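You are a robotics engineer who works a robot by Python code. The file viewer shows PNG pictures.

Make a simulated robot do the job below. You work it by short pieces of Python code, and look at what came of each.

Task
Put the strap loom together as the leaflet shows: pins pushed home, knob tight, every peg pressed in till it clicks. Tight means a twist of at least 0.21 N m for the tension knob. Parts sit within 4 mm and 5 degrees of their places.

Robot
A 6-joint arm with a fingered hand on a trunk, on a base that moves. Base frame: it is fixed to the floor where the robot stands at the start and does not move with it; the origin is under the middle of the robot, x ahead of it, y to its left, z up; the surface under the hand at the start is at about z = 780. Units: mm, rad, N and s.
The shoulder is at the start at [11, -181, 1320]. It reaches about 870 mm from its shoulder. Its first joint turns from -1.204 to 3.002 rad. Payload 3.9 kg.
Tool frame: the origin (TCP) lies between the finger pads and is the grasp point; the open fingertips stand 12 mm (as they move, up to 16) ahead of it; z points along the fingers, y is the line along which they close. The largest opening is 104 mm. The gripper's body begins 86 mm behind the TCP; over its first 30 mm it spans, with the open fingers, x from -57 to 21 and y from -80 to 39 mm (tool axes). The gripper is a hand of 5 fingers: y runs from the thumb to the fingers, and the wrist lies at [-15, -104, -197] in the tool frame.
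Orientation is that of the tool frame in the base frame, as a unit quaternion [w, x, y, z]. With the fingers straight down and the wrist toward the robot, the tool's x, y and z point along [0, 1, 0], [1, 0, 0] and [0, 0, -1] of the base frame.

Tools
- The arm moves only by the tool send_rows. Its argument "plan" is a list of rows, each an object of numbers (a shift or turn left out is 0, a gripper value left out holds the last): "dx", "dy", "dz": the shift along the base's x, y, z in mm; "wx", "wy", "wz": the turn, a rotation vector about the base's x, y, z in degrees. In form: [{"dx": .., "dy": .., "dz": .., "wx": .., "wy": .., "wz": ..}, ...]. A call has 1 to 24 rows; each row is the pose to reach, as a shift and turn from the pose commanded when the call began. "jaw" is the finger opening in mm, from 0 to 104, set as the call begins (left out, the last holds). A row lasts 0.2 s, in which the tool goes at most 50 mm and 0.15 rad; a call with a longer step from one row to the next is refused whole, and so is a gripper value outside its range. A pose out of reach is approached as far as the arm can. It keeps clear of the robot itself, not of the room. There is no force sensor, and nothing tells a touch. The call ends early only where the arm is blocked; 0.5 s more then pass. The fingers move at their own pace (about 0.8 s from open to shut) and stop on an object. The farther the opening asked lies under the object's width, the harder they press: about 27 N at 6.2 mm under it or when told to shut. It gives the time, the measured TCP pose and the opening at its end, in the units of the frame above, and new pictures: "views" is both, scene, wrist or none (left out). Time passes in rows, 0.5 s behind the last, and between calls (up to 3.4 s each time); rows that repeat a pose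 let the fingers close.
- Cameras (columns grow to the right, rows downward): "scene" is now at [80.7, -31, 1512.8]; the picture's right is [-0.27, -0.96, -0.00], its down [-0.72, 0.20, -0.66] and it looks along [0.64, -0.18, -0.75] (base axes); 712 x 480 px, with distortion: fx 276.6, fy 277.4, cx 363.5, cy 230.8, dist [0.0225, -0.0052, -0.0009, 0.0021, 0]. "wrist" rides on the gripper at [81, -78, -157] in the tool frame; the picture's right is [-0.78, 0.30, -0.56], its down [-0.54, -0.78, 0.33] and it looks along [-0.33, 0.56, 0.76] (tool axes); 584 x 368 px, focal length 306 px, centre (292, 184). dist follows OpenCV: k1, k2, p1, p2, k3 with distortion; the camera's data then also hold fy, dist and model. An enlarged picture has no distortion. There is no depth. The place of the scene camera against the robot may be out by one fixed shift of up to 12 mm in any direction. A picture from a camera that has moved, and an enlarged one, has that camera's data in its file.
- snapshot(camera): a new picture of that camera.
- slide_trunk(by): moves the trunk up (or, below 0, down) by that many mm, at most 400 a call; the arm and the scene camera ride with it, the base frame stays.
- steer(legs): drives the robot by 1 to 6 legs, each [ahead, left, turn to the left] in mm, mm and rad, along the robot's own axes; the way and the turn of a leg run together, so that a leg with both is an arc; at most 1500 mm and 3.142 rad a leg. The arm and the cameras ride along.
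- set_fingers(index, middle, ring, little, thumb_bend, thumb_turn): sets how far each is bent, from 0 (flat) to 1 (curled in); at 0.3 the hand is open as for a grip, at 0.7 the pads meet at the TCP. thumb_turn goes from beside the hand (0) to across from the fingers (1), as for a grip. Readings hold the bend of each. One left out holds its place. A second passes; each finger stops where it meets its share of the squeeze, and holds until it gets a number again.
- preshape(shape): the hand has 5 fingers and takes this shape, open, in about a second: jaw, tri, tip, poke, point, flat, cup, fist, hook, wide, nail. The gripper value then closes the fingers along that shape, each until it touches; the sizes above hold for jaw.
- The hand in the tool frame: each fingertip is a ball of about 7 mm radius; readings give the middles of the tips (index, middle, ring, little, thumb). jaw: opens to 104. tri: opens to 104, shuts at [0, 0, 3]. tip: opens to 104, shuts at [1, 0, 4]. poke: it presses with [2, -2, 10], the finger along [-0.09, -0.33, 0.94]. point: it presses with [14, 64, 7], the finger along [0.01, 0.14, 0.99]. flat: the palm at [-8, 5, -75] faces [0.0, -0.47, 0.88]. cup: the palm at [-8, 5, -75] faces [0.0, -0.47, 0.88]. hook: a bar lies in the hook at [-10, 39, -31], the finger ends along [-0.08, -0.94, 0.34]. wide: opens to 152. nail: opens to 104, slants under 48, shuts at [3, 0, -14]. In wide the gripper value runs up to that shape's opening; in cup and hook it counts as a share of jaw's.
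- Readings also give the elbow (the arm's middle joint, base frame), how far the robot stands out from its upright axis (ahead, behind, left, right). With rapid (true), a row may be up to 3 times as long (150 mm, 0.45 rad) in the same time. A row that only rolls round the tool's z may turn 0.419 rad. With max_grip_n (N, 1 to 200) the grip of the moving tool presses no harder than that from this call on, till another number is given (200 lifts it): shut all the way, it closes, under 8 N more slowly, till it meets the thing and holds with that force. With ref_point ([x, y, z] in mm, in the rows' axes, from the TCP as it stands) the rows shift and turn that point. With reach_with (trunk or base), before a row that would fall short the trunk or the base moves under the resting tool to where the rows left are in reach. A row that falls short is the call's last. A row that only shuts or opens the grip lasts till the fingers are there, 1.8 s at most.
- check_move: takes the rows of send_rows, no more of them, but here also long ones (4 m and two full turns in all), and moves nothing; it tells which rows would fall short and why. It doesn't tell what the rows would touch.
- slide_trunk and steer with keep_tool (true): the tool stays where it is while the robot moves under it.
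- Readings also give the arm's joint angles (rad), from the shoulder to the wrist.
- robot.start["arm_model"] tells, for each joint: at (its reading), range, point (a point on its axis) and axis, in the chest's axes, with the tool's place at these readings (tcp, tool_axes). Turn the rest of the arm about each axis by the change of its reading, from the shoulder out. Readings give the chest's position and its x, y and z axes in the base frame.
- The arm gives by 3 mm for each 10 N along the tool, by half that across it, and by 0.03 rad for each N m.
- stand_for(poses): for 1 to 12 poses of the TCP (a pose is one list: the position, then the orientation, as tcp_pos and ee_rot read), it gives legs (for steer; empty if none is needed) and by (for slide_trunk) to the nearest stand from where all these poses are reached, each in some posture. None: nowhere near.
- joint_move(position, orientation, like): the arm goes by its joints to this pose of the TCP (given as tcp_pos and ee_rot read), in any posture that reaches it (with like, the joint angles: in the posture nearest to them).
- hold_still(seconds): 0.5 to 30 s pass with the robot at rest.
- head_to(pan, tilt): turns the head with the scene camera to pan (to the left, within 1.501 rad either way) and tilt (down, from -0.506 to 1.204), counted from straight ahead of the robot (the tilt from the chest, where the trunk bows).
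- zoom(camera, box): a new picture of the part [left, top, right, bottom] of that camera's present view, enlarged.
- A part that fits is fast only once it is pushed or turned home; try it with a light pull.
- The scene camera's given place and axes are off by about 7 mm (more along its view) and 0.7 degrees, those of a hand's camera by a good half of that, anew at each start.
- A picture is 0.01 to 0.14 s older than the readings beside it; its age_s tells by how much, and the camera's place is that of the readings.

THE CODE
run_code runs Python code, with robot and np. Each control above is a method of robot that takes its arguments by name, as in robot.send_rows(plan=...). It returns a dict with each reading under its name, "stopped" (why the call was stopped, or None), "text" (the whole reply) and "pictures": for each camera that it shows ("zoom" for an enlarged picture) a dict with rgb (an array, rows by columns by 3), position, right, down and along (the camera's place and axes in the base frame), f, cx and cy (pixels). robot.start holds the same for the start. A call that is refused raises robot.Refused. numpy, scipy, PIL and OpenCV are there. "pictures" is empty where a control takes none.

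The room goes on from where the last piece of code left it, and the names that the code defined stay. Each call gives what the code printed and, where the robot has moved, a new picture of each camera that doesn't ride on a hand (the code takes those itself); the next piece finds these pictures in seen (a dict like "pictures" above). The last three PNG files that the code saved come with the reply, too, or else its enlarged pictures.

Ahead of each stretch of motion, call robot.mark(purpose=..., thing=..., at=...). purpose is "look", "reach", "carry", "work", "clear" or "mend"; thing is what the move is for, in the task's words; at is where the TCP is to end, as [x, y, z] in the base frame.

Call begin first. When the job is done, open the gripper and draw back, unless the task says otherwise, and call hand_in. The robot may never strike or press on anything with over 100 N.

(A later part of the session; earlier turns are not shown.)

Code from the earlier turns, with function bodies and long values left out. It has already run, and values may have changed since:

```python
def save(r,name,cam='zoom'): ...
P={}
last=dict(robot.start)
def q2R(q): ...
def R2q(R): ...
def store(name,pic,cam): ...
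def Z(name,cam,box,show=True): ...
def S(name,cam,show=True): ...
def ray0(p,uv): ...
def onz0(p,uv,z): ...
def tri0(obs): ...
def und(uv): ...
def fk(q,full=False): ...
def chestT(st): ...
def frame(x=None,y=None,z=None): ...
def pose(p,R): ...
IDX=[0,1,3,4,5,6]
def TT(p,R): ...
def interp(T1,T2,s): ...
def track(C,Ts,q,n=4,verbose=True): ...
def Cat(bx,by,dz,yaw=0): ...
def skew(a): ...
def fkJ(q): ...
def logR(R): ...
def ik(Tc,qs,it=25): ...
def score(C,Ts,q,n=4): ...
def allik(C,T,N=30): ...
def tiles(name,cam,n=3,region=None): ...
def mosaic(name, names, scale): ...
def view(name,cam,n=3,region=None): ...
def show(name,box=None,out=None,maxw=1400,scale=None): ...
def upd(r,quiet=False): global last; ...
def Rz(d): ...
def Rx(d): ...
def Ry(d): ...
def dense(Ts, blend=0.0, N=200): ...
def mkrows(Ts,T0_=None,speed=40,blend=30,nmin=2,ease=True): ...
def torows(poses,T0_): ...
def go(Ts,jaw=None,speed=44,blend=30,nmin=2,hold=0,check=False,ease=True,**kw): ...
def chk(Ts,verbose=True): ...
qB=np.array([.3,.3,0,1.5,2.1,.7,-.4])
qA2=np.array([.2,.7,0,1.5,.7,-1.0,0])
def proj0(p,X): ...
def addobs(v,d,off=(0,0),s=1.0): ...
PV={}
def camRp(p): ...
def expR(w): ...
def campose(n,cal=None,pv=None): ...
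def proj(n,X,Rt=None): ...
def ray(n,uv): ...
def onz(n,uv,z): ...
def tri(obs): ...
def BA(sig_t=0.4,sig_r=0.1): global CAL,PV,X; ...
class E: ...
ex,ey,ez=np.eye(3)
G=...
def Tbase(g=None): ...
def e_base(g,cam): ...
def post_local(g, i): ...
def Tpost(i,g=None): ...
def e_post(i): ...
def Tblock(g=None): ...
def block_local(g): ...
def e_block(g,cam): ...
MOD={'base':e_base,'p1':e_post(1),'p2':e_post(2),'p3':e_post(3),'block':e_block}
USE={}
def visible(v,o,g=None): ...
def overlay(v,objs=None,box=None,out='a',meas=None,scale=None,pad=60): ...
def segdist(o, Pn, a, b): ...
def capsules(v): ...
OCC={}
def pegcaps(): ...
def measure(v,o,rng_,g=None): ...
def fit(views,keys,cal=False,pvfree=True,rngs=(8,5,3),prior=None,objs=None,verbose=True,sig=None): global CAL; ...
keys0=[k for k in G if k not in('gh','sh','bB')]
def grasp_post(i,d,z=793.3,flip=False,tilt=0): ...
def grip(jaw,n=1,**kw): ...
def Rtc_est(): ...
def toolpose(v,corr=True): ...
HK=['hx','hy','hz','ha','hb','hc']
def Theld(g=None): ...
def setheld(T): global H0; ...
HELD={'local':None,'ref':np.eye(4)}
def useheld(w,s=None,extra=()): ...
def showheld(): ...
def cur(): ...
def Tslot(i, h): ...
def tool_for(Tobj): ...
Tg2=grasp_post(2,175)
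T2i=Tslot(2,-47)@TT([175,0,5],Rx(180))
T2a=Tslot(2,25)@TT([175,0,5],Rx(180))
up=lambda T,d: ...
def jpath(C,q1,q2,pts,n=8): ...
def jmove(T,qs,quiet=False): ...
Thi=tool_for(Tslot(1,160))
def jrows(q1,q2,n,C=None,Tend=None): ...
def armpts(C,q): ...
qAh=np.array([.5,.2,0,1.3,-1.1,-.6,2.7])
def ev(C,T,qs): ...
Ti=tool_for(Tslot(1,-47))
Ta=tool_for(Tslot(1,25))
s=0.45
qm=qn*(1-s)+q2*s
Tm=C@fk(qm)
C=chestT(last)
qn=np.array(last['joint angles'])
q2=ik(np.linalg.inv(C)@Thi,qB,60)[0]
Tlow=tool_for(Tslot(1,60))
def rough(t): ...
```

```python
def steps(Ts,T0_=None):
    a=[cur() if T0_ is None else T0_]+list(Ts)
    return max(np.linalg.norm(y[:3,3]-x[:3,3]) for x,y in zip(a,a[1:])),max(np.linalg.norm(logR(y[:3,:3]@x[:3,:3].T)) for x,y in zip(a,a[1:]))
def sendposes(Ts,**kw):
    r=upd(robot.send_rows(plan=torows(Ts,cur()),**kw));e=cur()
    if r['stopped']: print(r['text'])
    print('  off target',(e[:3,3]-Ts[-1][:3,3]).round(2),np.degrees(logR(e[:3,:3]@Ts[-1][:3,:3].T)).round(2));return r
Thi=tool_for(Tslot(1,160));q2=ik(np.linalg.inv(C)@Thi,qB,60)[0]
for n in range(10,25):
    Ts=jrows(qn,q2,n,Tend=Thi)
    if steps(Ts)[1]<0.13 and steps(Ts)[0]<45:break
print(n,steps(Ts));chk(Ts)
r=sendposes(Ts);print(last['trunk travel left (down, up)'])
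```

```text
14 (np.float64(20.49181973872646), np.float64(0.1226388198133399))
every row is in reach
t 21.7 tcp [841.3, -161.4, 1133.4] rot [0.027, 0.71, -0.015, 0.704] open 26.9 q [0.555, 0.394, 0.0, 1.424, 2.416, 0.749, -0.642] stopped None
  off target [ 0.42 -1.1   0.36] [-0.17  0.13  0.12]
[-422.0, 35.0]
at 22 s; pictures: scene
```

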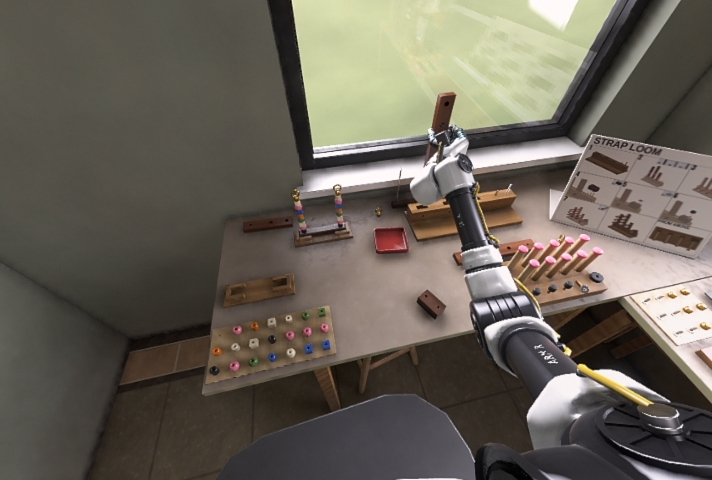

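```python
view('W8','wrist',3);view('S8','scene',6,(380,70,620,300))
r=upd(robot.slide_trunk(by=-130));print(last['chest position'],last['chest axes'])
view('W9','wrist',3);view('S9','scene',6,(380,70,620,300))
for w,s in(('W8','S8'),('W9','S9')):
    useheld(w,s,extra=['base']);OCC[s]=pegcaps()
fit(['W9'],HK,pvfree=False,rngs=(10,6,3),objs=['heldW9']);showheld()
overlay('W9',box=(0,0,1753,1105),out='a');overlay('S9',out='b')
```

```text
t 23.9 tcp [838.3, -163.0, 1005.8] rot [0.027, 0.71, -0.015, 0.703] open 27.0 q [0.567, 0.436, 0.0, 1.529, 2.48, 0.803, -0.668] stopped None
[132.3, 261.2, 1186.0] [[0.9972, 0.005, -0.0752], [-0.0047, 1.0, 0.003], [0.0752, -0.0027, 0.9972]]
hx=0.34(0.05) hy=1.85(0.15) hz=0.20(0.25) ha=-0.45(0.38) hb=0.69(0.19) hc=-0.80(0.09)
  W9 82 med 0.56 in 0.63 None
held at [ 0.695 -1.322  5.216] axes x [0.998 0.056 0.009] z [ 0.01  -0.008 -1.   ]
a box (0, 0, 1753, 1105) scale 0.799
b box (138, 0, 1040, 818) scale 1.222
at 24 s; pictures: scene, a.png, b.png
```

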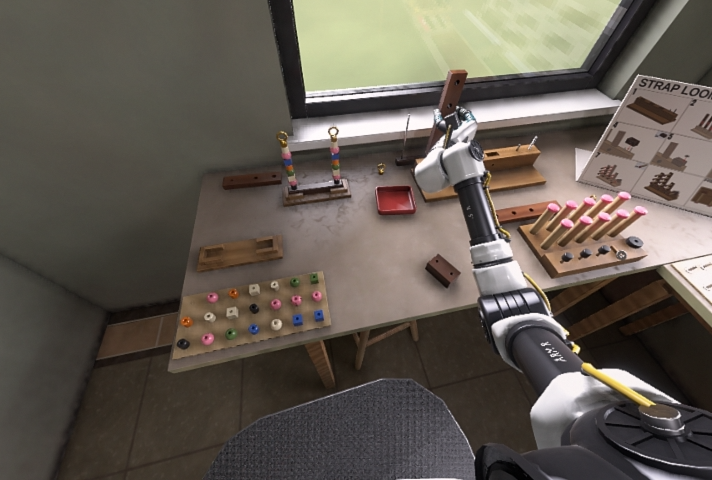

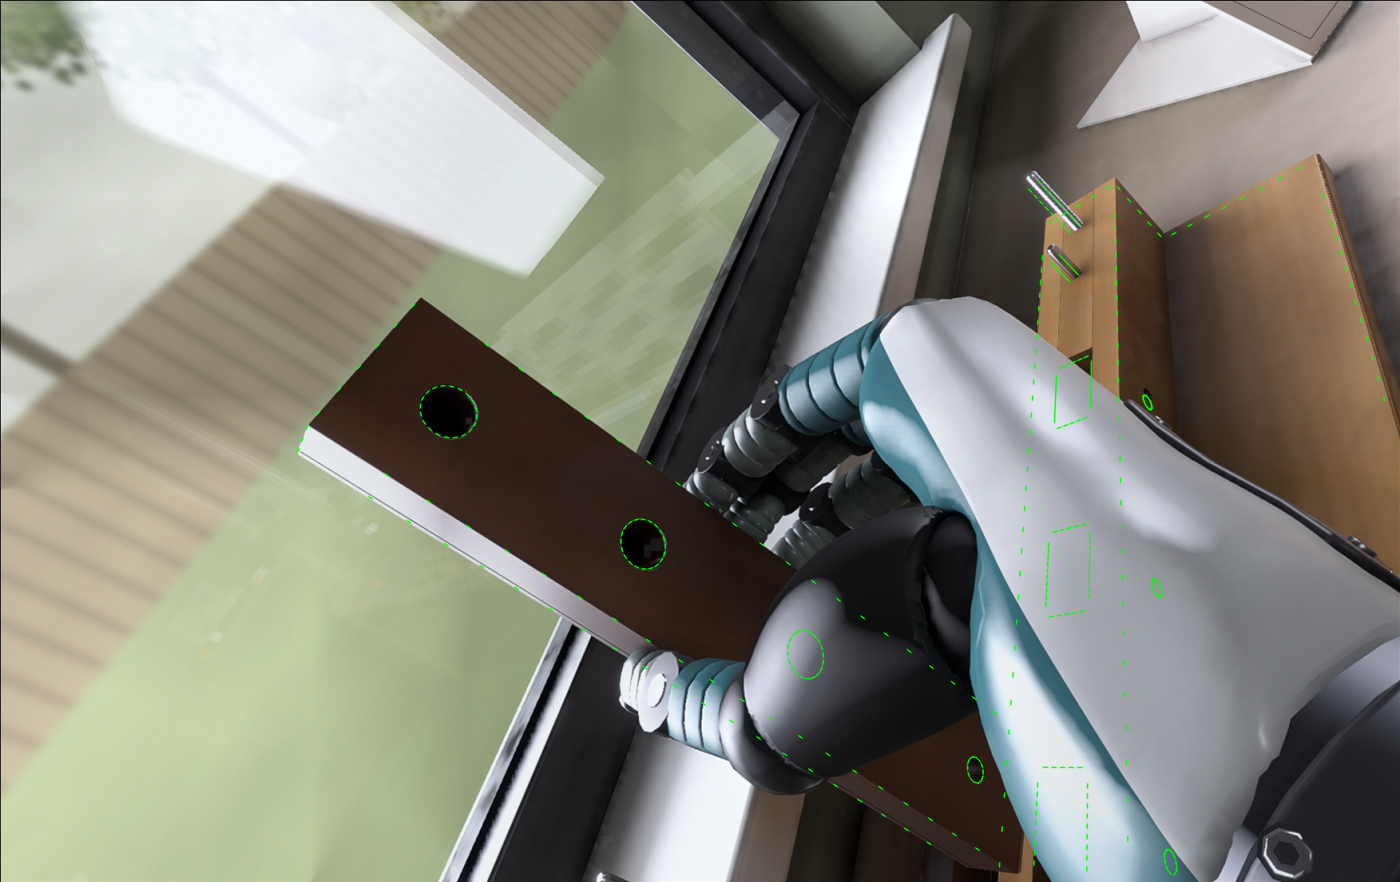

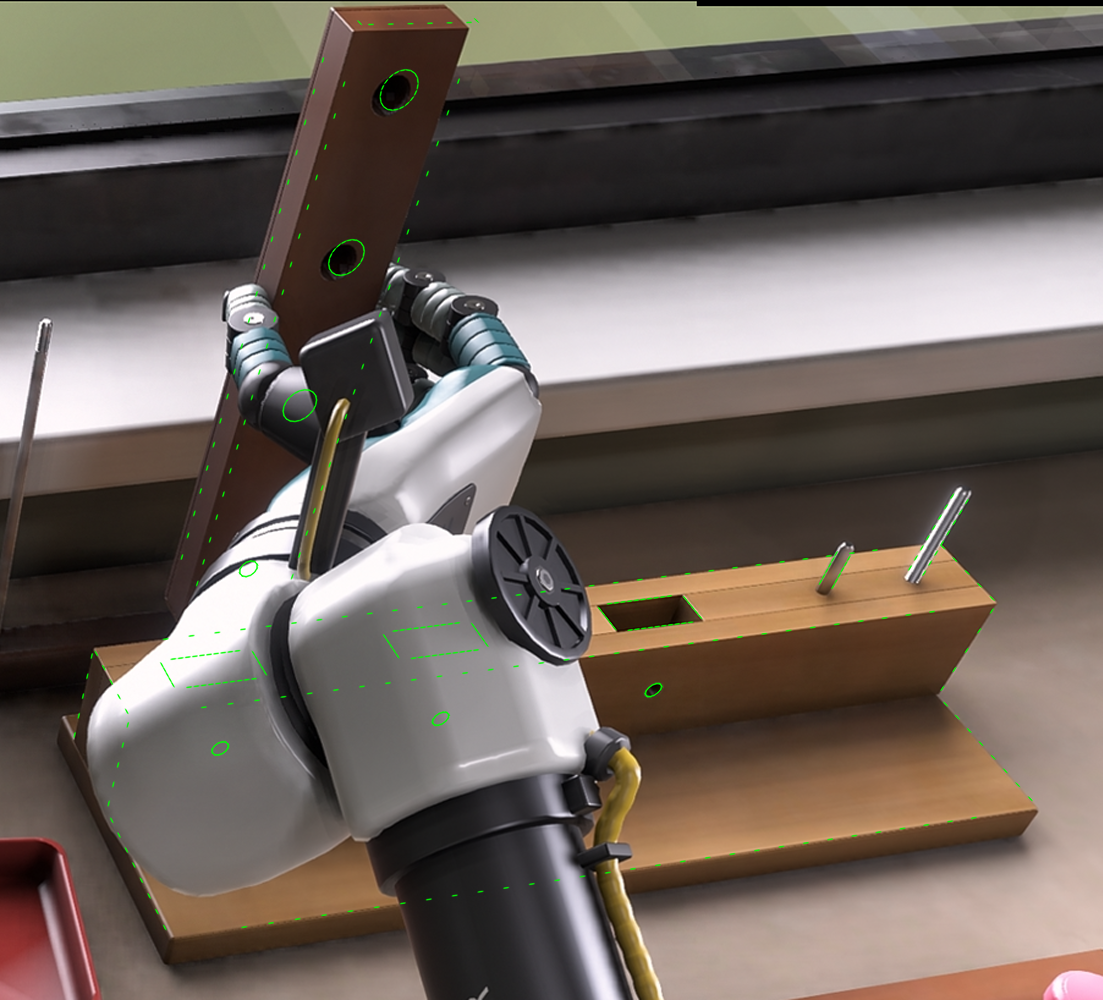

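```python
FREE={}
def freeobj(nm,local,T,ref=np.eye(4)):
    # T: world pose of the reference point; local frame = T @ ref
    ks=[nm+'_'+c for c in 'xyzabc'];G.update({k:0. for k in ks});FREE[nm]=(T.copy(),ref,ks)
    def m(g,cam):
        Tw=Tfree(nm,g);return local(g,Tw[:3,:3].T@(cam-Tw[:3,3])).out(Tw)
    MOD[nm]=m;return ks
def Tfree(nm,g=None):
    g=g or G;T,ref,ks=FREE[nm];v=[g[k] for k in ks];return T@TT(v[:3],expR(np.radians(v[3:])))@ref
def post_local(g,i):
    e=E();L=g[f'p{i}L'];w=g['pw']/2;t=g['pt']/2
    e.box([3,-w,-t],[L,w,t],(30,8,4),skip=[(1,0,0),(1,0,1),(2,0,0),(2,0,1)])
    for j in range(1,5):
        if f'p{i}h{j}' in g: e.circ([g[f'p{i}h{j}'],0,t],ex,ey,g['hr'],ez,20)
    e.circ([g['pinh'],0,t],ex,ey,g['pinr'],ez,14);return e
fk_=[]
for w,s in(('W7','S7'),('W8','S8'),('W9','S9')):
    nm='f'+w;ks=freeobj(nm,HELD['local'],toolpose(w)@Theld(),HELD['ref']);USE[w]=[nm,'base'];USE[s]=[nm,'base','p2','block'];OCC[s]=pegcaps()
    fit([w],ks,pvfree=False,rngs=(16,10,6,3),objs=[nm],verbose=False);fk_+=ks
VS=['W0','W1','W2','W3','W4','S0','S1','S2','S3','S4','W7','S7','W8','S8','W9','S9']
keys0=[k for k in keys0 if k!='pinh'];G['pinh']=24.
for i in(1,2,3):
    d=24-22.86;Tp=Tpost(i);G[f'p{i}x']-=d*Tp[0,0];G[f'p{i}y']-=d*Tp[1,0]
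    for k in list(G):
        if k.startswith(f'p{i}h') or k==f'p{i}L': G[k]+=d
HELD['ref']=TT([-129-1.14,0,0],np.eye(3))
for nm in('fW7','fW8','fW9'): FREE[nm]=(FREE[nm][0],HELD['ref'],FREE[nm][2])
fit(VS,keys0+fk_,cal=True,rngs=(12,8,5,3))
for w in('W7','W8','W9'):
    T=np.linalg.inv(toolpose(w))@Tfree('f'+w)@np.linalg.inv(HELD['ref']);print(w,T[:3,3],T[:3,0],T[:3,2])
T=np.linalg.inv(Tbase())@Tfree('fW9');print(T)
overlay('W9',box=(0,0,1753,1105),out='a');overlay('S9',['fW9','base'],out='b');overlay('W8',box=(0,0,1753,1105),out='c')
```

```text
zt=780.75(0.72) bx=812.92(0.61) by=-314.98(0.44) bz=846.62(0.68) byaw=-3.08(0.04) bL=398.90(0.49) bW=44.21(0.12) bF=76.03(0.17) bFh=15.36(0.26) mx=22.13(0.10) mw=40.57(0.13) mt=18.27(0.12) m1=154.72(0.21) m2=54.91(0.14) m3=-44.98(0.15) pz=23.80(0.12) pr=3.40(0.07) gy=-128.38(0.25) sy=-169.63(0.30) gx=22.09(0.18) gr=2.62(0.08) sr=-0.00(0.06) pw=39.79(0.06) pt=17.43(0.06) hr=6.18(0.02) pinr=3.48(0.04) p1x=745.76(0.61) p1y=176.28(0.33) p1yaw=178.38(0.04) p1L=222.72(0.27) p1h1=202.77(0.25) p1h2=147.82(0.20) p1h3=92.90(0.16) p2x=626.73(0.44) p2y=-478.46(0.60) p2yaw=86.95(0.05) p2L=278.00(0.37) p2h1=258.10(0.37) p2h2=203.10(0.32) p2h3=148.01(0.28) p2h4=92.97(0.26) p3x=965.79(0.99) p3y=455.09(0.64) p3yaw=-95.22(0.07) p3L=167.54(0.25) p3h1=147.85(0.24) p3h2=92.92(0.19) kx=516.87(0.37) ky=-54.43(0.22) kyaw=24.83(0.08) kL=69.39(0.12) kW=39.38(0.10) kH=31.58(0.17) kh1=-21.65(0.08) kh2=22.27(0.08) kr1=3.52(0.05) kr2=3.48(0.05) fW7_x=-0.71(0.58) fW7_y=1.50(0.29) fW7_z=2.22(0.62) fW7_a=0.94(0.24) fW7_b=-1.06(0.09) fW7_c=2.35(0.06) fW8_x=0.08(0.50) fW8_y=1.70(0.36) fW8_z=0.85(0.69) fW8_a=0.41(0.30) fW8_b=-0.83(0.13) fW8_c=2.83(0.07) fW9_x=-0.27(0.55) fW9_y=1.48(0.32) fW9_z=1.29(0.66) fW9_a=0.39(0.25) fW9_b=-0.20(0.12) fW9_c=-0.05(0.06)
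{'wrist': array([ 0.512, -0.006,  0.728, -0.183, -0.453, -0.125]), 'scene': array([ 1.354, -7.557, -6.489, -0.746,  1.244, -0.087])} [0.225 0.318 0.485 0.057 0.054 0.06  0.437 0.537 0.578 0.061 0.052 0.054]
  W0 227 med 0.38 in 0.89 [-0.002  0.101 -0.218  0.028  0.083  0.028]
  W1 282 med 0.20 in 0.97 [ 0.107 -0.447  0.253 -0.074 -0.02  -0.022]
  W2 338 med 0.21 in 0.94 [-0.615  0.454 -0.166  0.044  0.039 -0.011]
  W3 388 med 0.15 in 0.92 [ 0.224  0.307  0.139  0.047 -0.082  0.015]
  W4 124 med 0.25 in 0.88 [-0.084 -0.163  0.118 -0.01   0.002  0.003]
  S0 854 med 0.11 in 0.97 [ 0.222  0.011  0.042 -0.011  0.001  0.025]
  S1 790 med 0.12 in 0.99 [-0.012 -0.272  0.007  0.019  0.006 -0.009]
  S2 518 med 0.12 in 0.99 [ 0.117 -0.084  0.011  0.014  0.008 -0.011]
  S3 444 med 0.11 in 0.98 [ 0.025  0.31  -0.127 -0.018  0.005  0.007]
  S4 821 med 0.13 in 0.99 [ 0.03  -0.1   -0.195  0.001 -0.004 -0.011]
  W7 113 med 0.41 in 0.87 [-0.105 -0.47   0.027  0.028  0.011 -0.056]
  S7 263 med 0.18 in 0.97 [-0.155  0.309  0.133 -0.024  0.016 -0.002]
  W8 162 med 0.45 in 0.77 [ 0.361  0.224 -0.053 -0.039 -0.05   0.054]
  S8 253 med 0.18 in 0.96 [-0.184 -0.079  0.121  0.02  -0.008 -0.001]
  W9 202 med 0.27 in 0.83 [ 0.119  0.003 -0.12  -0.004 -0.017 -0.002]
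  S9 344 med 0.15 in 0.97 [-0.029 -0.105  0.041 -0.005 -0.019 -0.   ]
W7 [ 0.525 -2.795  3.383] [ 1.     0.014 -0.01 ] [-0.01   0.008 -1.   ]
W8 [ 0.814 -2.722  3.947] [ 1.     0.007 -0.005] [-0.005 -0.002 -1.   ]
W9 [ 0.607 -2.818  3.805] [0.998 0.057 0.006] [ 0.006 -0.002 -1.   ]
[[  0.013   0.009  -1.     20.805]
 [ -0.043   0.999   0.008 161.383]
 [  0.999   0.042   0.014  31.387]
 [  0.      0.      0.      1.   ]]
a box (0, 0, 1753, 1105) scale 0.799
b box (138, 0, 1040, 818) scale 1.222
c box (0, 0, 1753, 1105) scale 0.799
at 24 s; pictures: a.png, b.png, c.png
```

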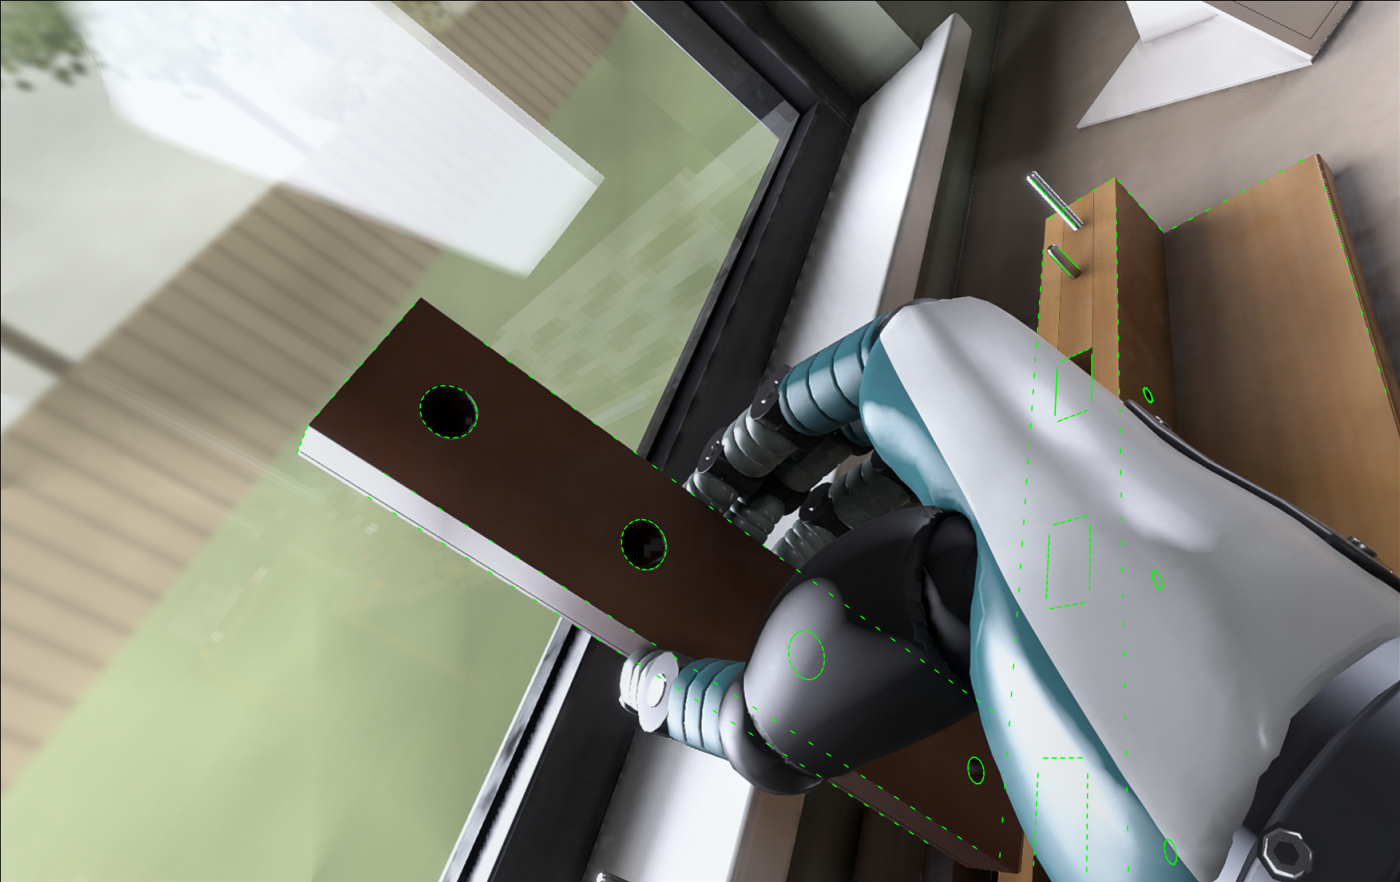

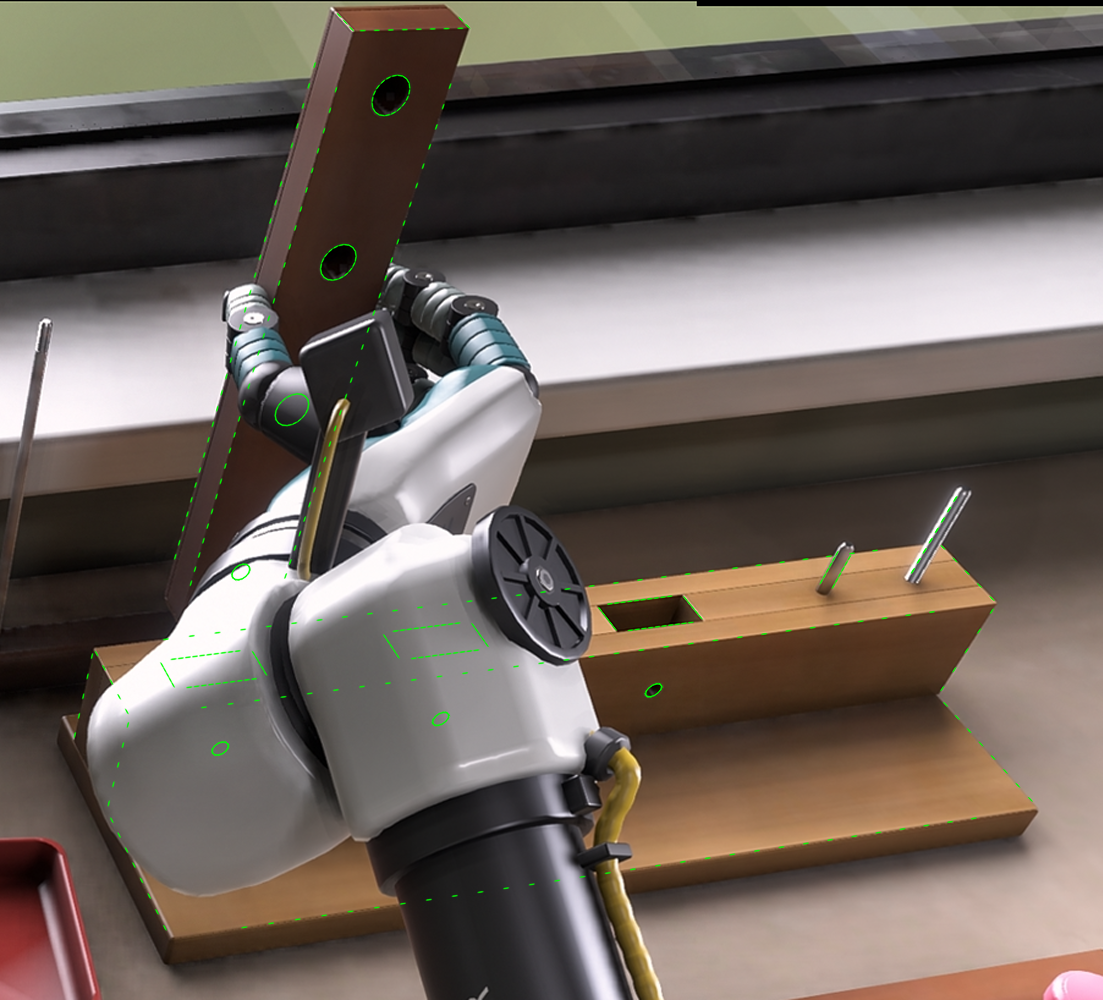

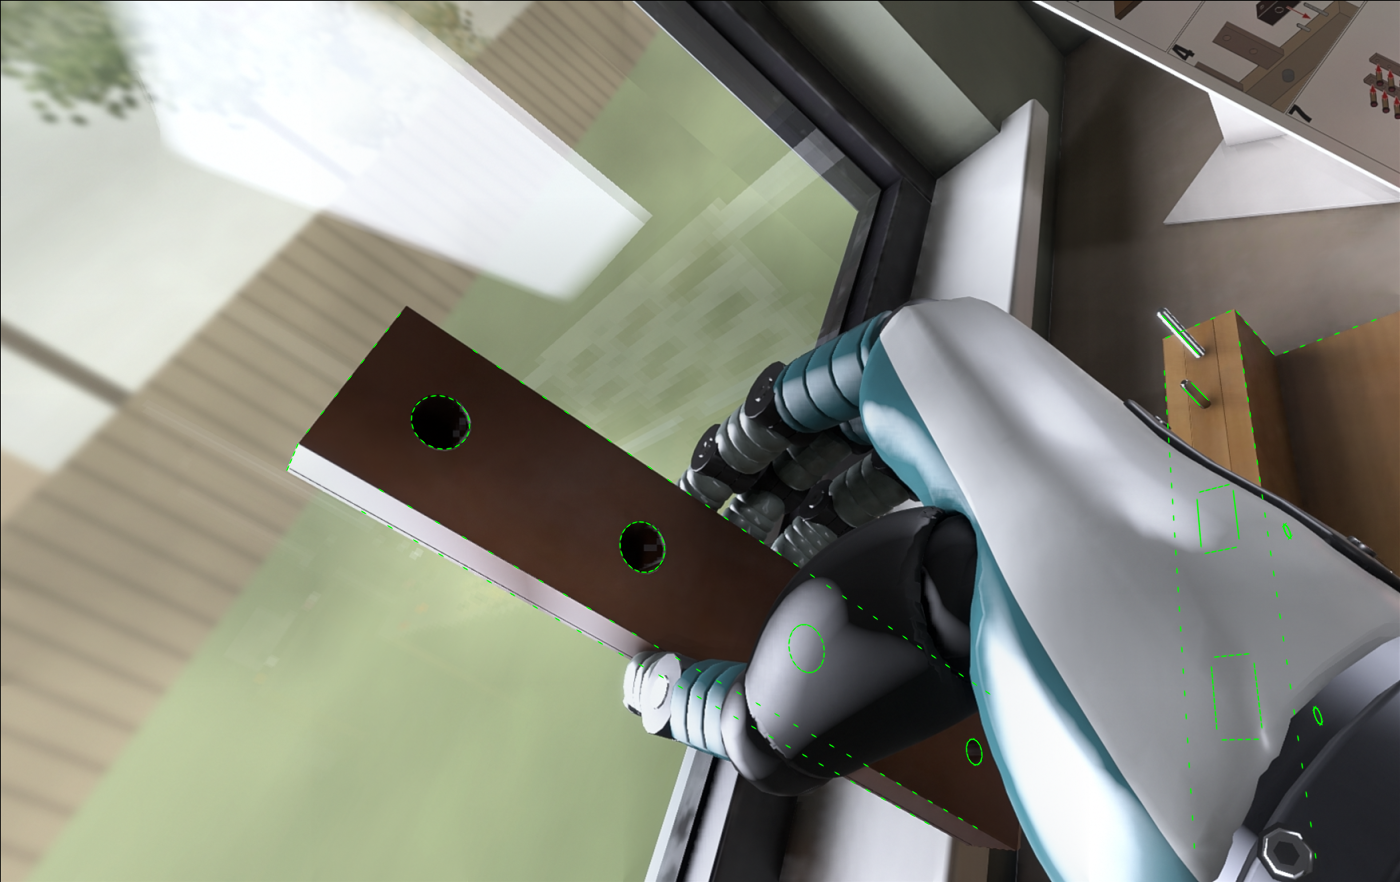

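```python
G.update(sr=3.,sy=-172.)
keys0=[k for k in keys0 if k not in('sr','sy','gr')]
for w in('W5','W6','W7','W8','W9'):
    st=P[w]['state'];print(w,st['time'],st['opening'],st['fingertips'],st['bend'])
Z('a','wrist',[250,150,400,245]);
view('W9b','wrist',3);USE['W9b']=['fW9','base'];print(np.abs(P['W9b']['rgb'].astype(float)-P['W9']['rgb']).mean())
```

```text
W5 12.6 28.0 [[5.9, 22.1, 3.7], [-10.4, 21.8, 3.5], [-28.4, 21.5, 0.0], [-42.8, 17.9, -12.1], [2.0, -26.4, 2.4]] [0.58, 0.59, 0.6, 0.64, 0.55, 1.0]
W6 14.7 27.0 [[5.3, 20.5, 3.8], [-10.4, 21.8, 3.5], [-28.4, 21.5, 0.0], [-42.6, 16.6, -12.0], [-0.3, -27.3, 3.0]] [0.59, 0.59, 0.59, 0.64, 0.55, 1.0]
W7 18.2 26.9 [[5.3, 20.5, 3.8], [-12.0, 22.0, 3.8], [-28.4, 21.5, 0.0], [-42.6, 16.6, -12.0], [-0.3, -27.3, 3.0]] [0.59, 0.59, 0.59, 0.64, 0.55, 1.0]
W8 21.7 26.9 [[7.3, 20.8, 4.0], [-10.3, 20.8, 3.8], [-27.6, 21.1, -0.1], [-42.6, 16.6, -12.0], [0.0, -27.8, 2.8]] [0.59, 0.59, 0.59, 0.64, 0.55, 1.0]
W9 23.9 27.0 [[4.6, 20.3, 4.2], [-10.3, 20.8, 3.8], [-26.7, 19.1, -0.5], [-42.6, 16.6, -12.0], [0.7, -27.4, 3.5]] [0.59, 0.6, 0.61, 0.64, 0.55, 1.0]
5.696949078459766
at 24 s; pictures: a.png
```

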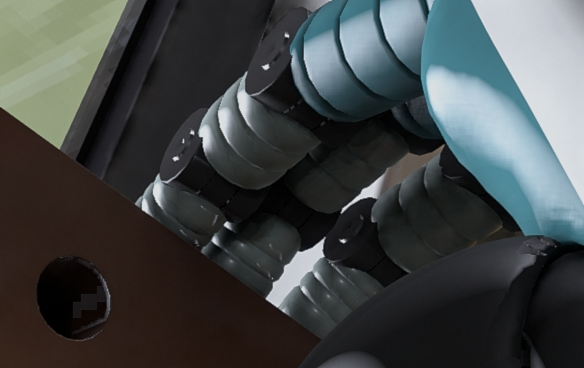

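```python
NV=[10]
def boxof(v_cam,pts,pad=14):
    # region of the present camera picture that holds these points
    S('_t',v_cam,False);P['_t'].pop('Rp',None);PV.pop('_t',None);uv=proj('_t',pts)
    if v_cam=='scene':
        xy=(uv-[363.5,230.8])/276.6;r2=(xy**2).sum(1,keepdims=True);uv=xy*(1+0.0225*r2-0.0052*r2**2)*276.6+[363.5,230.8]
    W,H=(712,480) if v_cam=='scene' else (584,368);mw,mh=(W/6,H/6) if v_cam=='scene' else (W/3,H/3)
    lo=np.clip(uv.min(0)-pad,0,[W-mw-1,H-mh-1]);hi=np.clip(np.maximum(uv.max(0)+pad,lo+[mw,mh]),0,[W,H]);return (*lo,*hi)
def basepts(): return np.array([(Tbase()@[x,y,z,1])[:3] for x in(-76,44) for y in(-200,200) for z in(-66,45)])
STATIC=['base']
def locate(scene=True,extra=None,rngs=(20,12,7,4,3),out=True,free=None,prior=None):
    NV[0]+=1;w,s=f'W{NV[0]}',f'S{NV[0]}';nm='f'+w;extra=STATIC if extra is None else extra
    view(w,'wrist',3);ks=freeobj(nm,HELD['local'],toolpose(w)@Theld(),HELD['ref']);USE[w]=[nm]+extra;vs=[w]
    fit([w],ks if free is None else [k for k in ks if k[-1] in free],pvfree=False,rngs=rngs,objs=[nm],verbose=False,prior=prior and {nm+'_'+k:(0,v) for k,v in prior.items()})
    if scene:
        view(s,'scene',6,boxof('scene',np.r_[MOD[nm](G,np.zeros(3))[0],basepts()]));USE[s]=[nm]+extra;OCC[s]=pegcaps();vs.append(s)
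    fit(vs,ks if free is None else [k for k in ks if k[-1] in free],rngs=(5,3),verbose=out,prior=prior and {nm+'_'+k:(0,v) for k,v in prior.items()})
    Tw=Tfree(nm);setheld(np.linalg.inv(toolpose(w))@Tw@np.linalg.inv(HELD['ref']));HELD.update(T=Tw,w=w,s=s,nm=nm);showheld();return Tw
def relerr(Tw,Tt):
    B=Tbase()[:3,:3];d=B.T@(Tw[:3,3]-Tt[:3,3]);r=np.degrees(B.T@logR(Tw[:3,:3]@Tt[:3,:3].T));print('error in base axes',d.round(2),'deg',r.round(2));return d,r
def toward(Tt): return Tt@np.linalg.inv(HELD['T'])@cur()
HELD['T']=Tfree('fW9');setheld(np.linalg.inv(toolpose('W9'))@HELD['T']@np.linalg.inv(HELD['ref']))
go(toward(Tslot(1,5)),speed=15)
Tw=locate();relerr(Tw,Tslot(1,5));overlay(HELD['w'],box=(900,700,1500,1105),out='a');overlay(HELD['s'],out='b')
```

```text
t 24.8 tcp [840.6, -162.4, 978.8] rot [0.038, 0.704, 0.001, 0.709] open 27.0 q [0.539, 0.408, 0.0, 1.471, 2.349, 0.723, -0.571] stopped None
  off target [ 1.76 -0.01 -1.99] [ 0.08 -0.03 -0.05]
fW11_x=-0.58(0.19) fW11_y=-0.20(0.21) fW11_z=0.24(0.23) fW11_a=0.06(0.26) fW11_b=-0.08(0.10) fW11_c=-0.08(0.05)
  W11 202 med 0.24 in 0.80 [-0.207 -0.297 -0.431  0.055  0.013  0.047]
  S11 234 med 0.20 in 0.91 [-0.048  0.148  0.338 -0.027 -0.003 -0.02 ]
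held at [ 0.527 -2.816  3.728] axes x [0.998 0.057 0.004] z [ 0.004 -0.002 -1.   ]
error in base axes [ 1.61  0.24 -2.47] deg [ 0.16 -0.1   0.01]
a box (900, 700, 1500, 1105) scale 2.333
b box (32, 21, 933, 821) scale 1.250
at 25 s; pictures: scene, a.png, b.png
```

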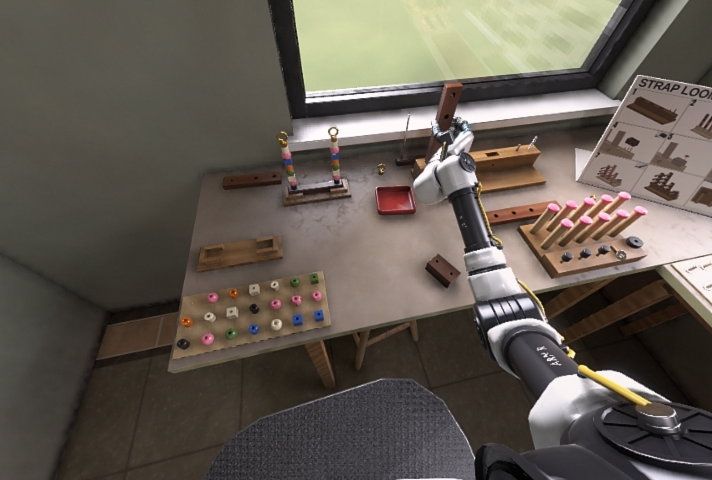

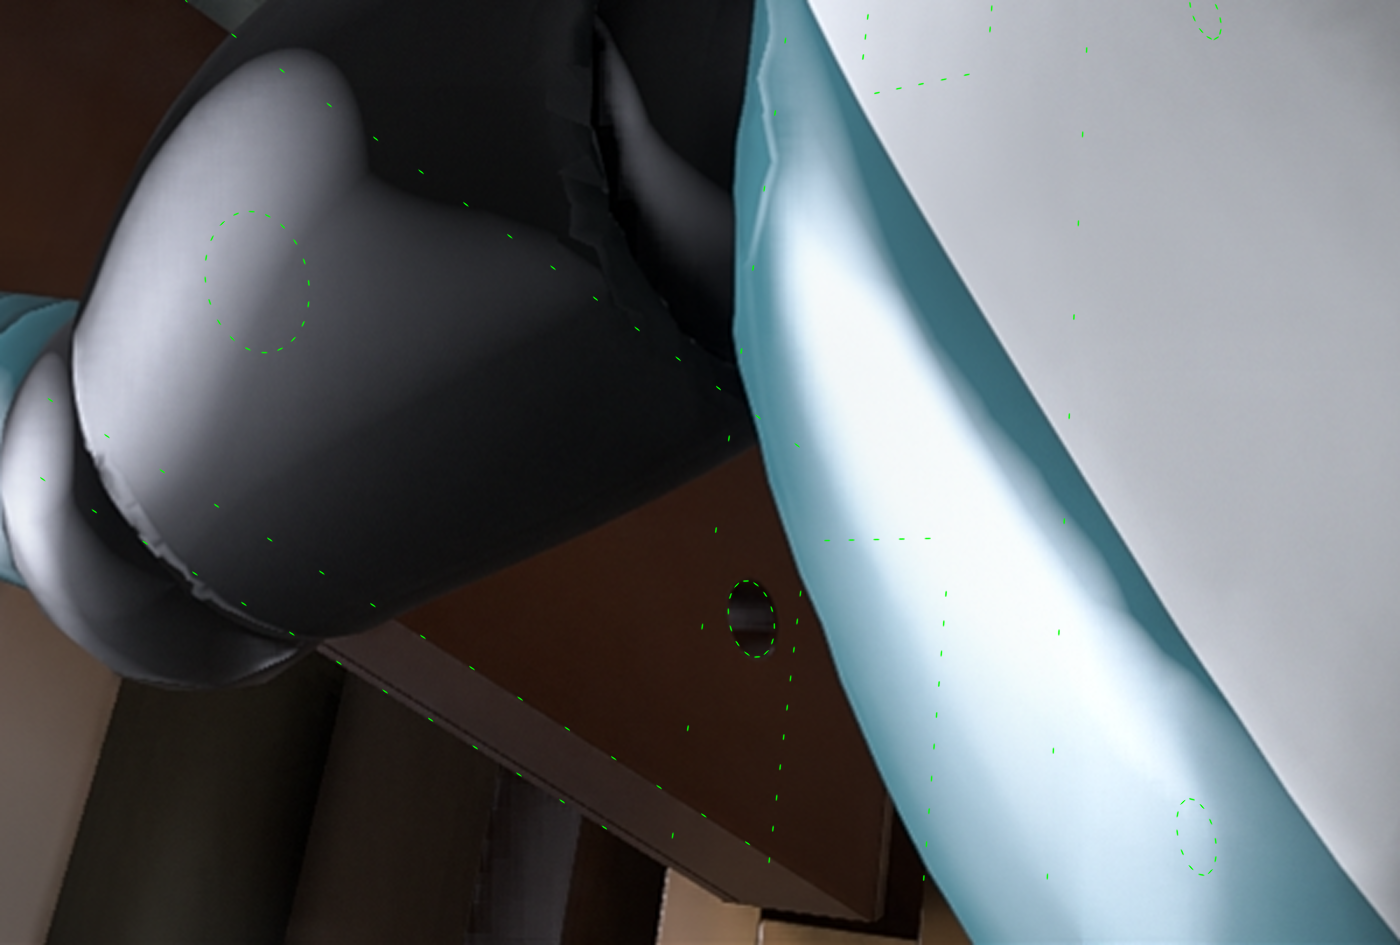

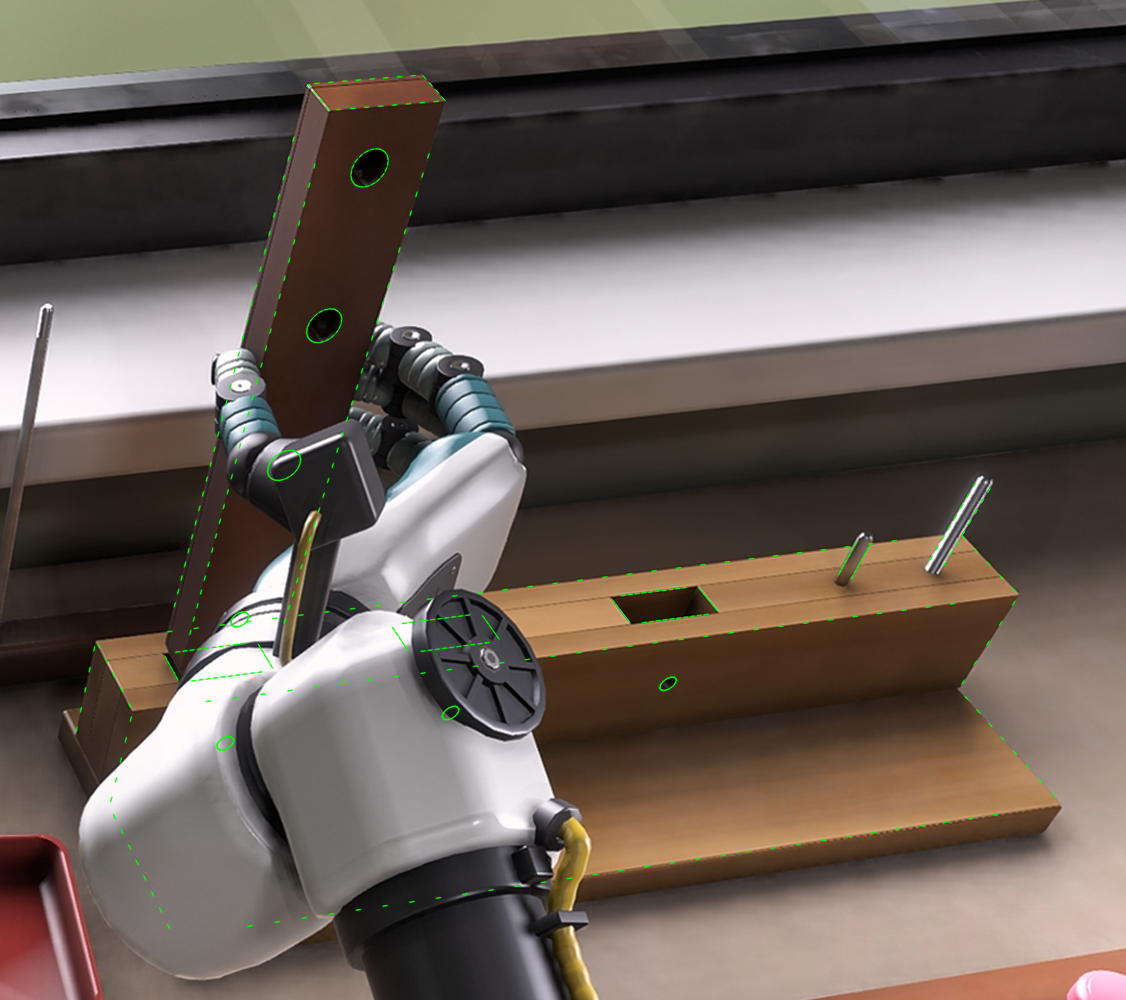

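```python
sendposes([toward(Tslot(1,h)) for h in(2.5,0,-4,-9,-15)])
Tw=locate();relerr(Tw,Tslot(1,-15));overlay(HELD['s'],out='b')
```

```text
t 26.2 tcp [836.5, -162.3, 960.1] rot [0.038, 0.704, 0.001, 0.709] open 27.0 q [0.524, 0.393, 0.0, 1.447, 2.295, 0.702, -0.52] stopped None
  off target [-0.22  1.3   0.34] [ 0.11 -0.13 -0.01]
fW12_x=-1.25(0.17) fW12_y=-0.47(0.16) fW12_z=0.77(0.22) fW12_a=-0.17(0.27) fW12_b=-0.19(0.10) fW12_c=0.56(0.06)
  W12 212 med 0.50 in 0.75 [-0.46  -0.568 -0.759  0.132  0.044 -0.039]
  S12 245 med 0.21 in 0.92 [-0.028  0.267  0.353 -0.037 -0.005 -0.012]
held at [ 0.222 -2.922  3.454] axes x [0.999 0.046 0.   ] z [ 0.001 -0.004 -1.   ]
error in base axes [-0.16 -0.06 -0.4 ] deg [-0.47 -0.33 -0.21]
b box (32, 22, 934, 775) scale 1.328
at 26 s; pictures: scene, b.png
```

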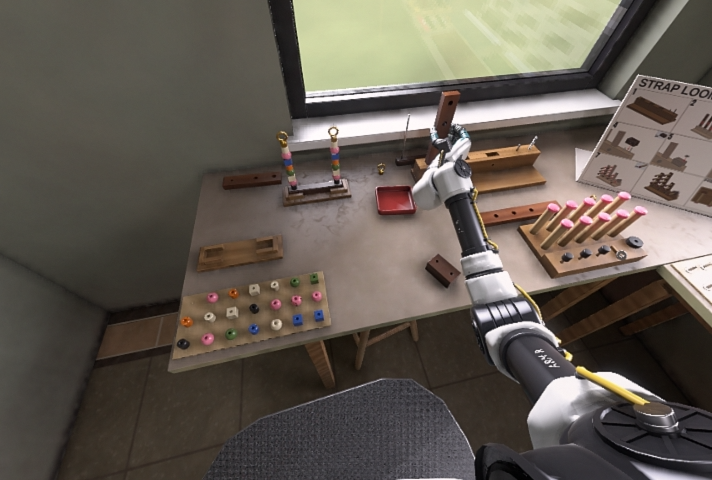

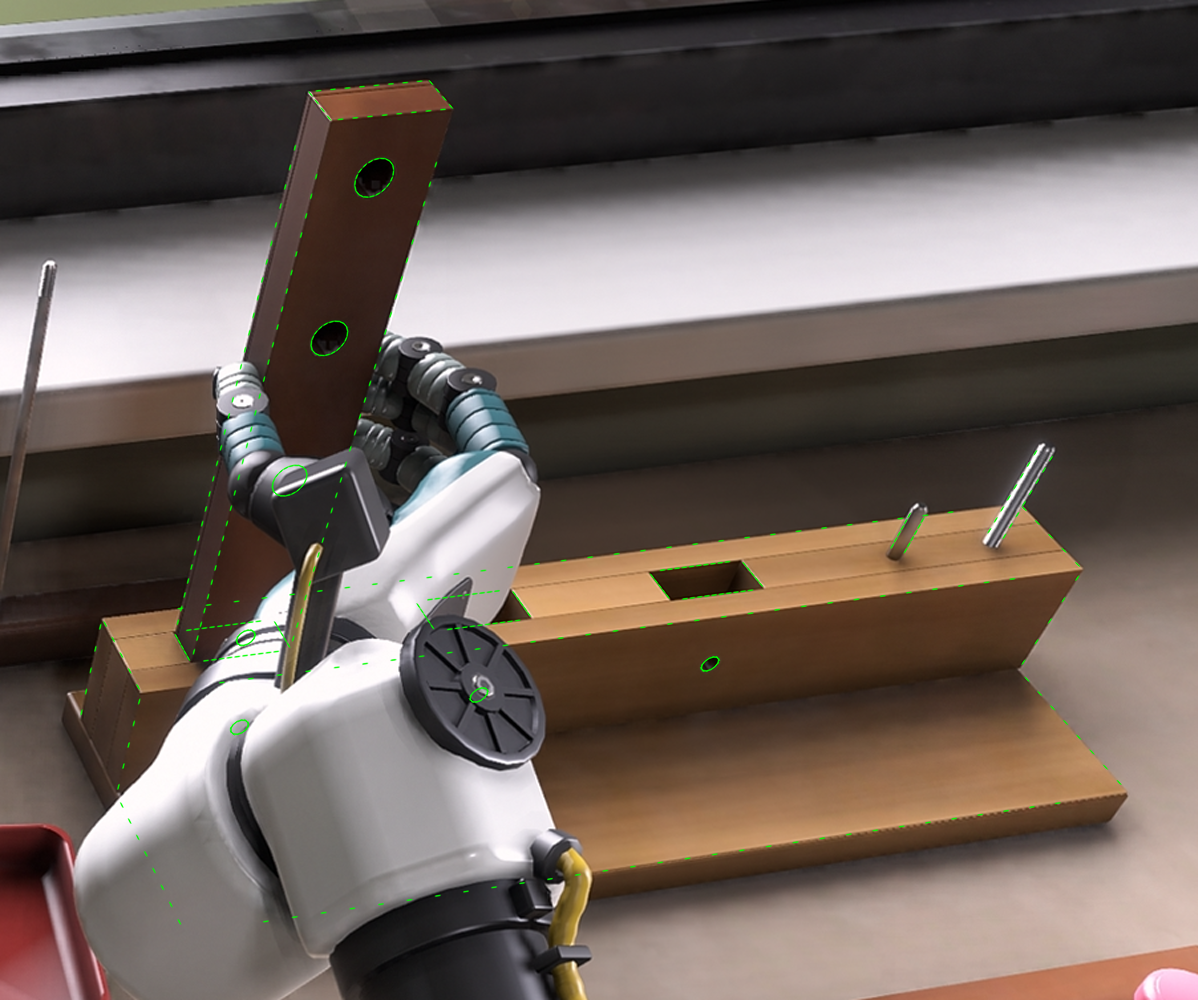

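```python
robot.mark(purpose='work',thing='three-hole upright',at=toward(Tslot(1,-48))[:3,3].round(0).tolist())
sendposes([toward(Tslot(1,h)) for h in(-21,-30,-39,-46,-50)])
Tw=locate();relerr(Tw,Tslot(1,-48));overlay(HELD['s'],out='b')
```

```text
t 27.5 tcp [839.6, -163.8, 927.6] rot [0.037, 0.707, 0.0, 0.707] open 27.0 q [0.524, 0.361, 0.0, 1.361, 2.187, 0.654, -0.417] stopped None
  off target [ 0.7  -0.71  0.87] [-0.23  0.16 -0.11]
fW13_x=-0.21(0.18) fW13_y=-0.28(0.22) fW13_z=0.15(0.32) fW13_a=0.23(0.24) fW13_b=0.24(0.26) fW13_c=-0.20(0.14)
  W13 202 med 0.28 in 0.77 [-0.379 -0.086 -0.289 -0.006  0.047 -0.032]
  S13 251 med 0.16 in 0.94 [-0.052 -0.095  0.239 -0.    -0.021 -0.014]
held at [ 0.366 -2.796  3.741] axes x [0.999 0.05  0.004] z [ 0.004  0.    -1.   ]
error in base axes [ 0.29 -0.67 -0.41] deg [-0.11  0.36  0.14]
b box (32, 20, 933, 698) scale 1.475
at 28 s; pictures: scene, b.png
```

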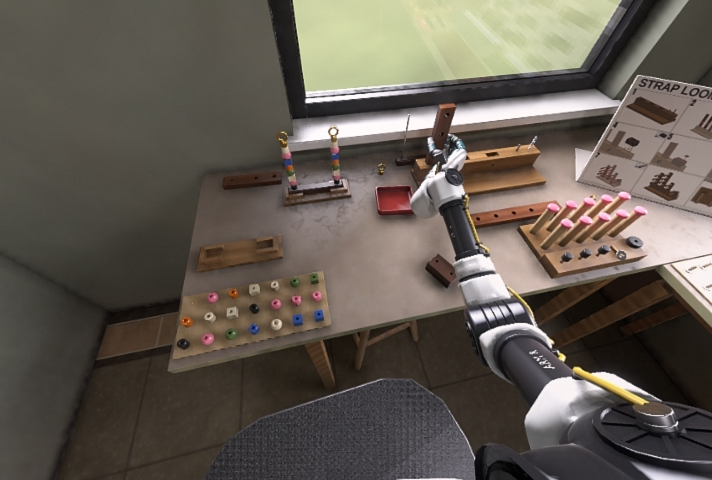

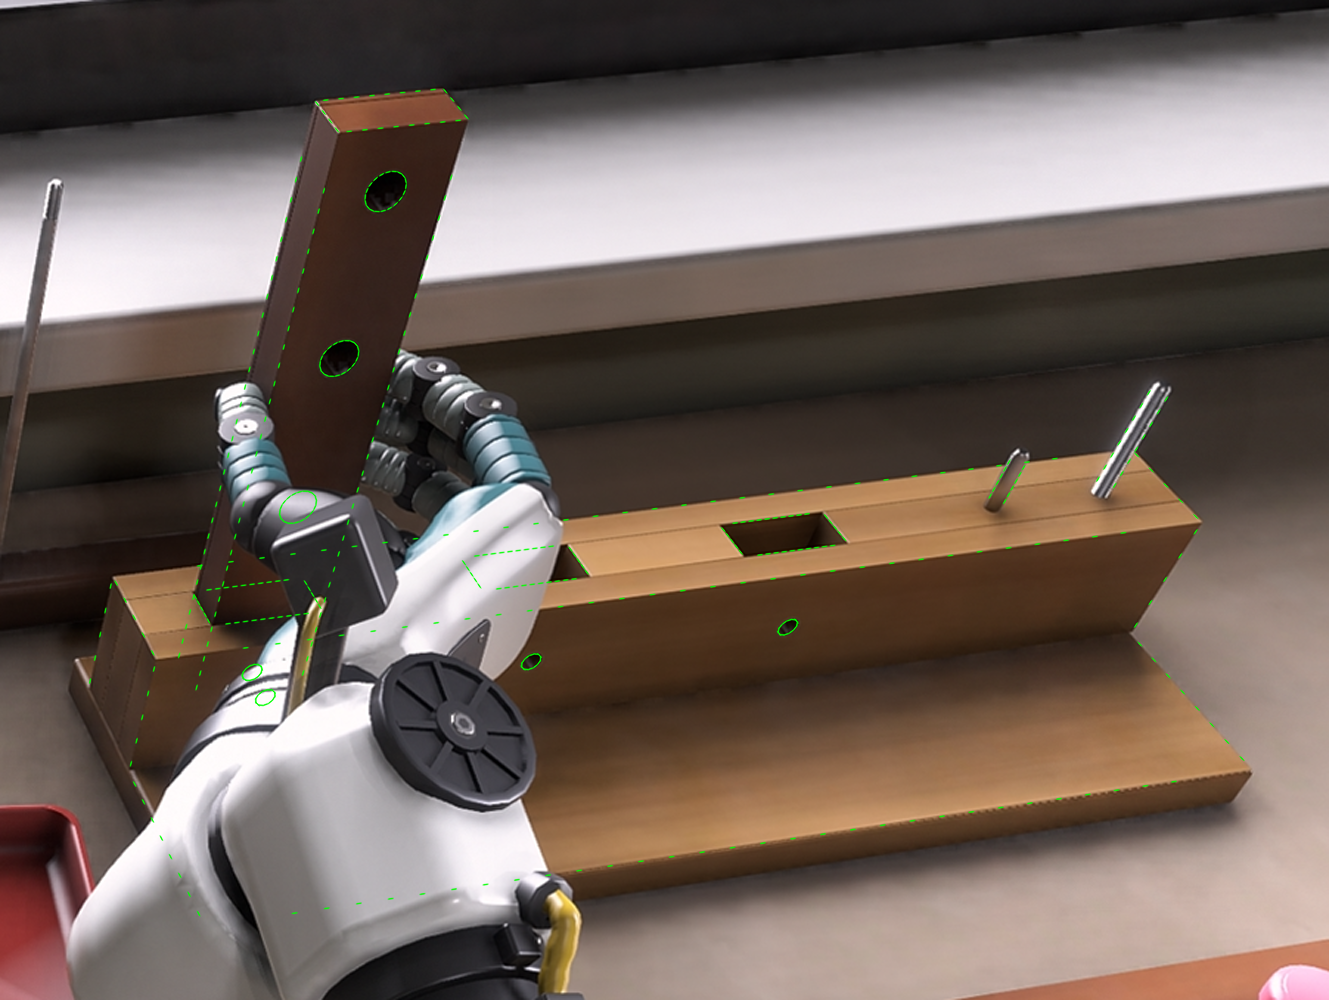

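```python
Z('a','scene',[530,180,650,280])
show('W0',(380,180,1000,620),'b',scale=2.2)
print(proj('S3',[[565,-341,880],[515,-520,880]]))
show('S0',(1880,620,2560,1100),'c',scale=2)
```

```text
[[1913.239  667.493]
 [2292.005  668.451]]
at 28 s; pictures: a.png, b.png, c.png
```

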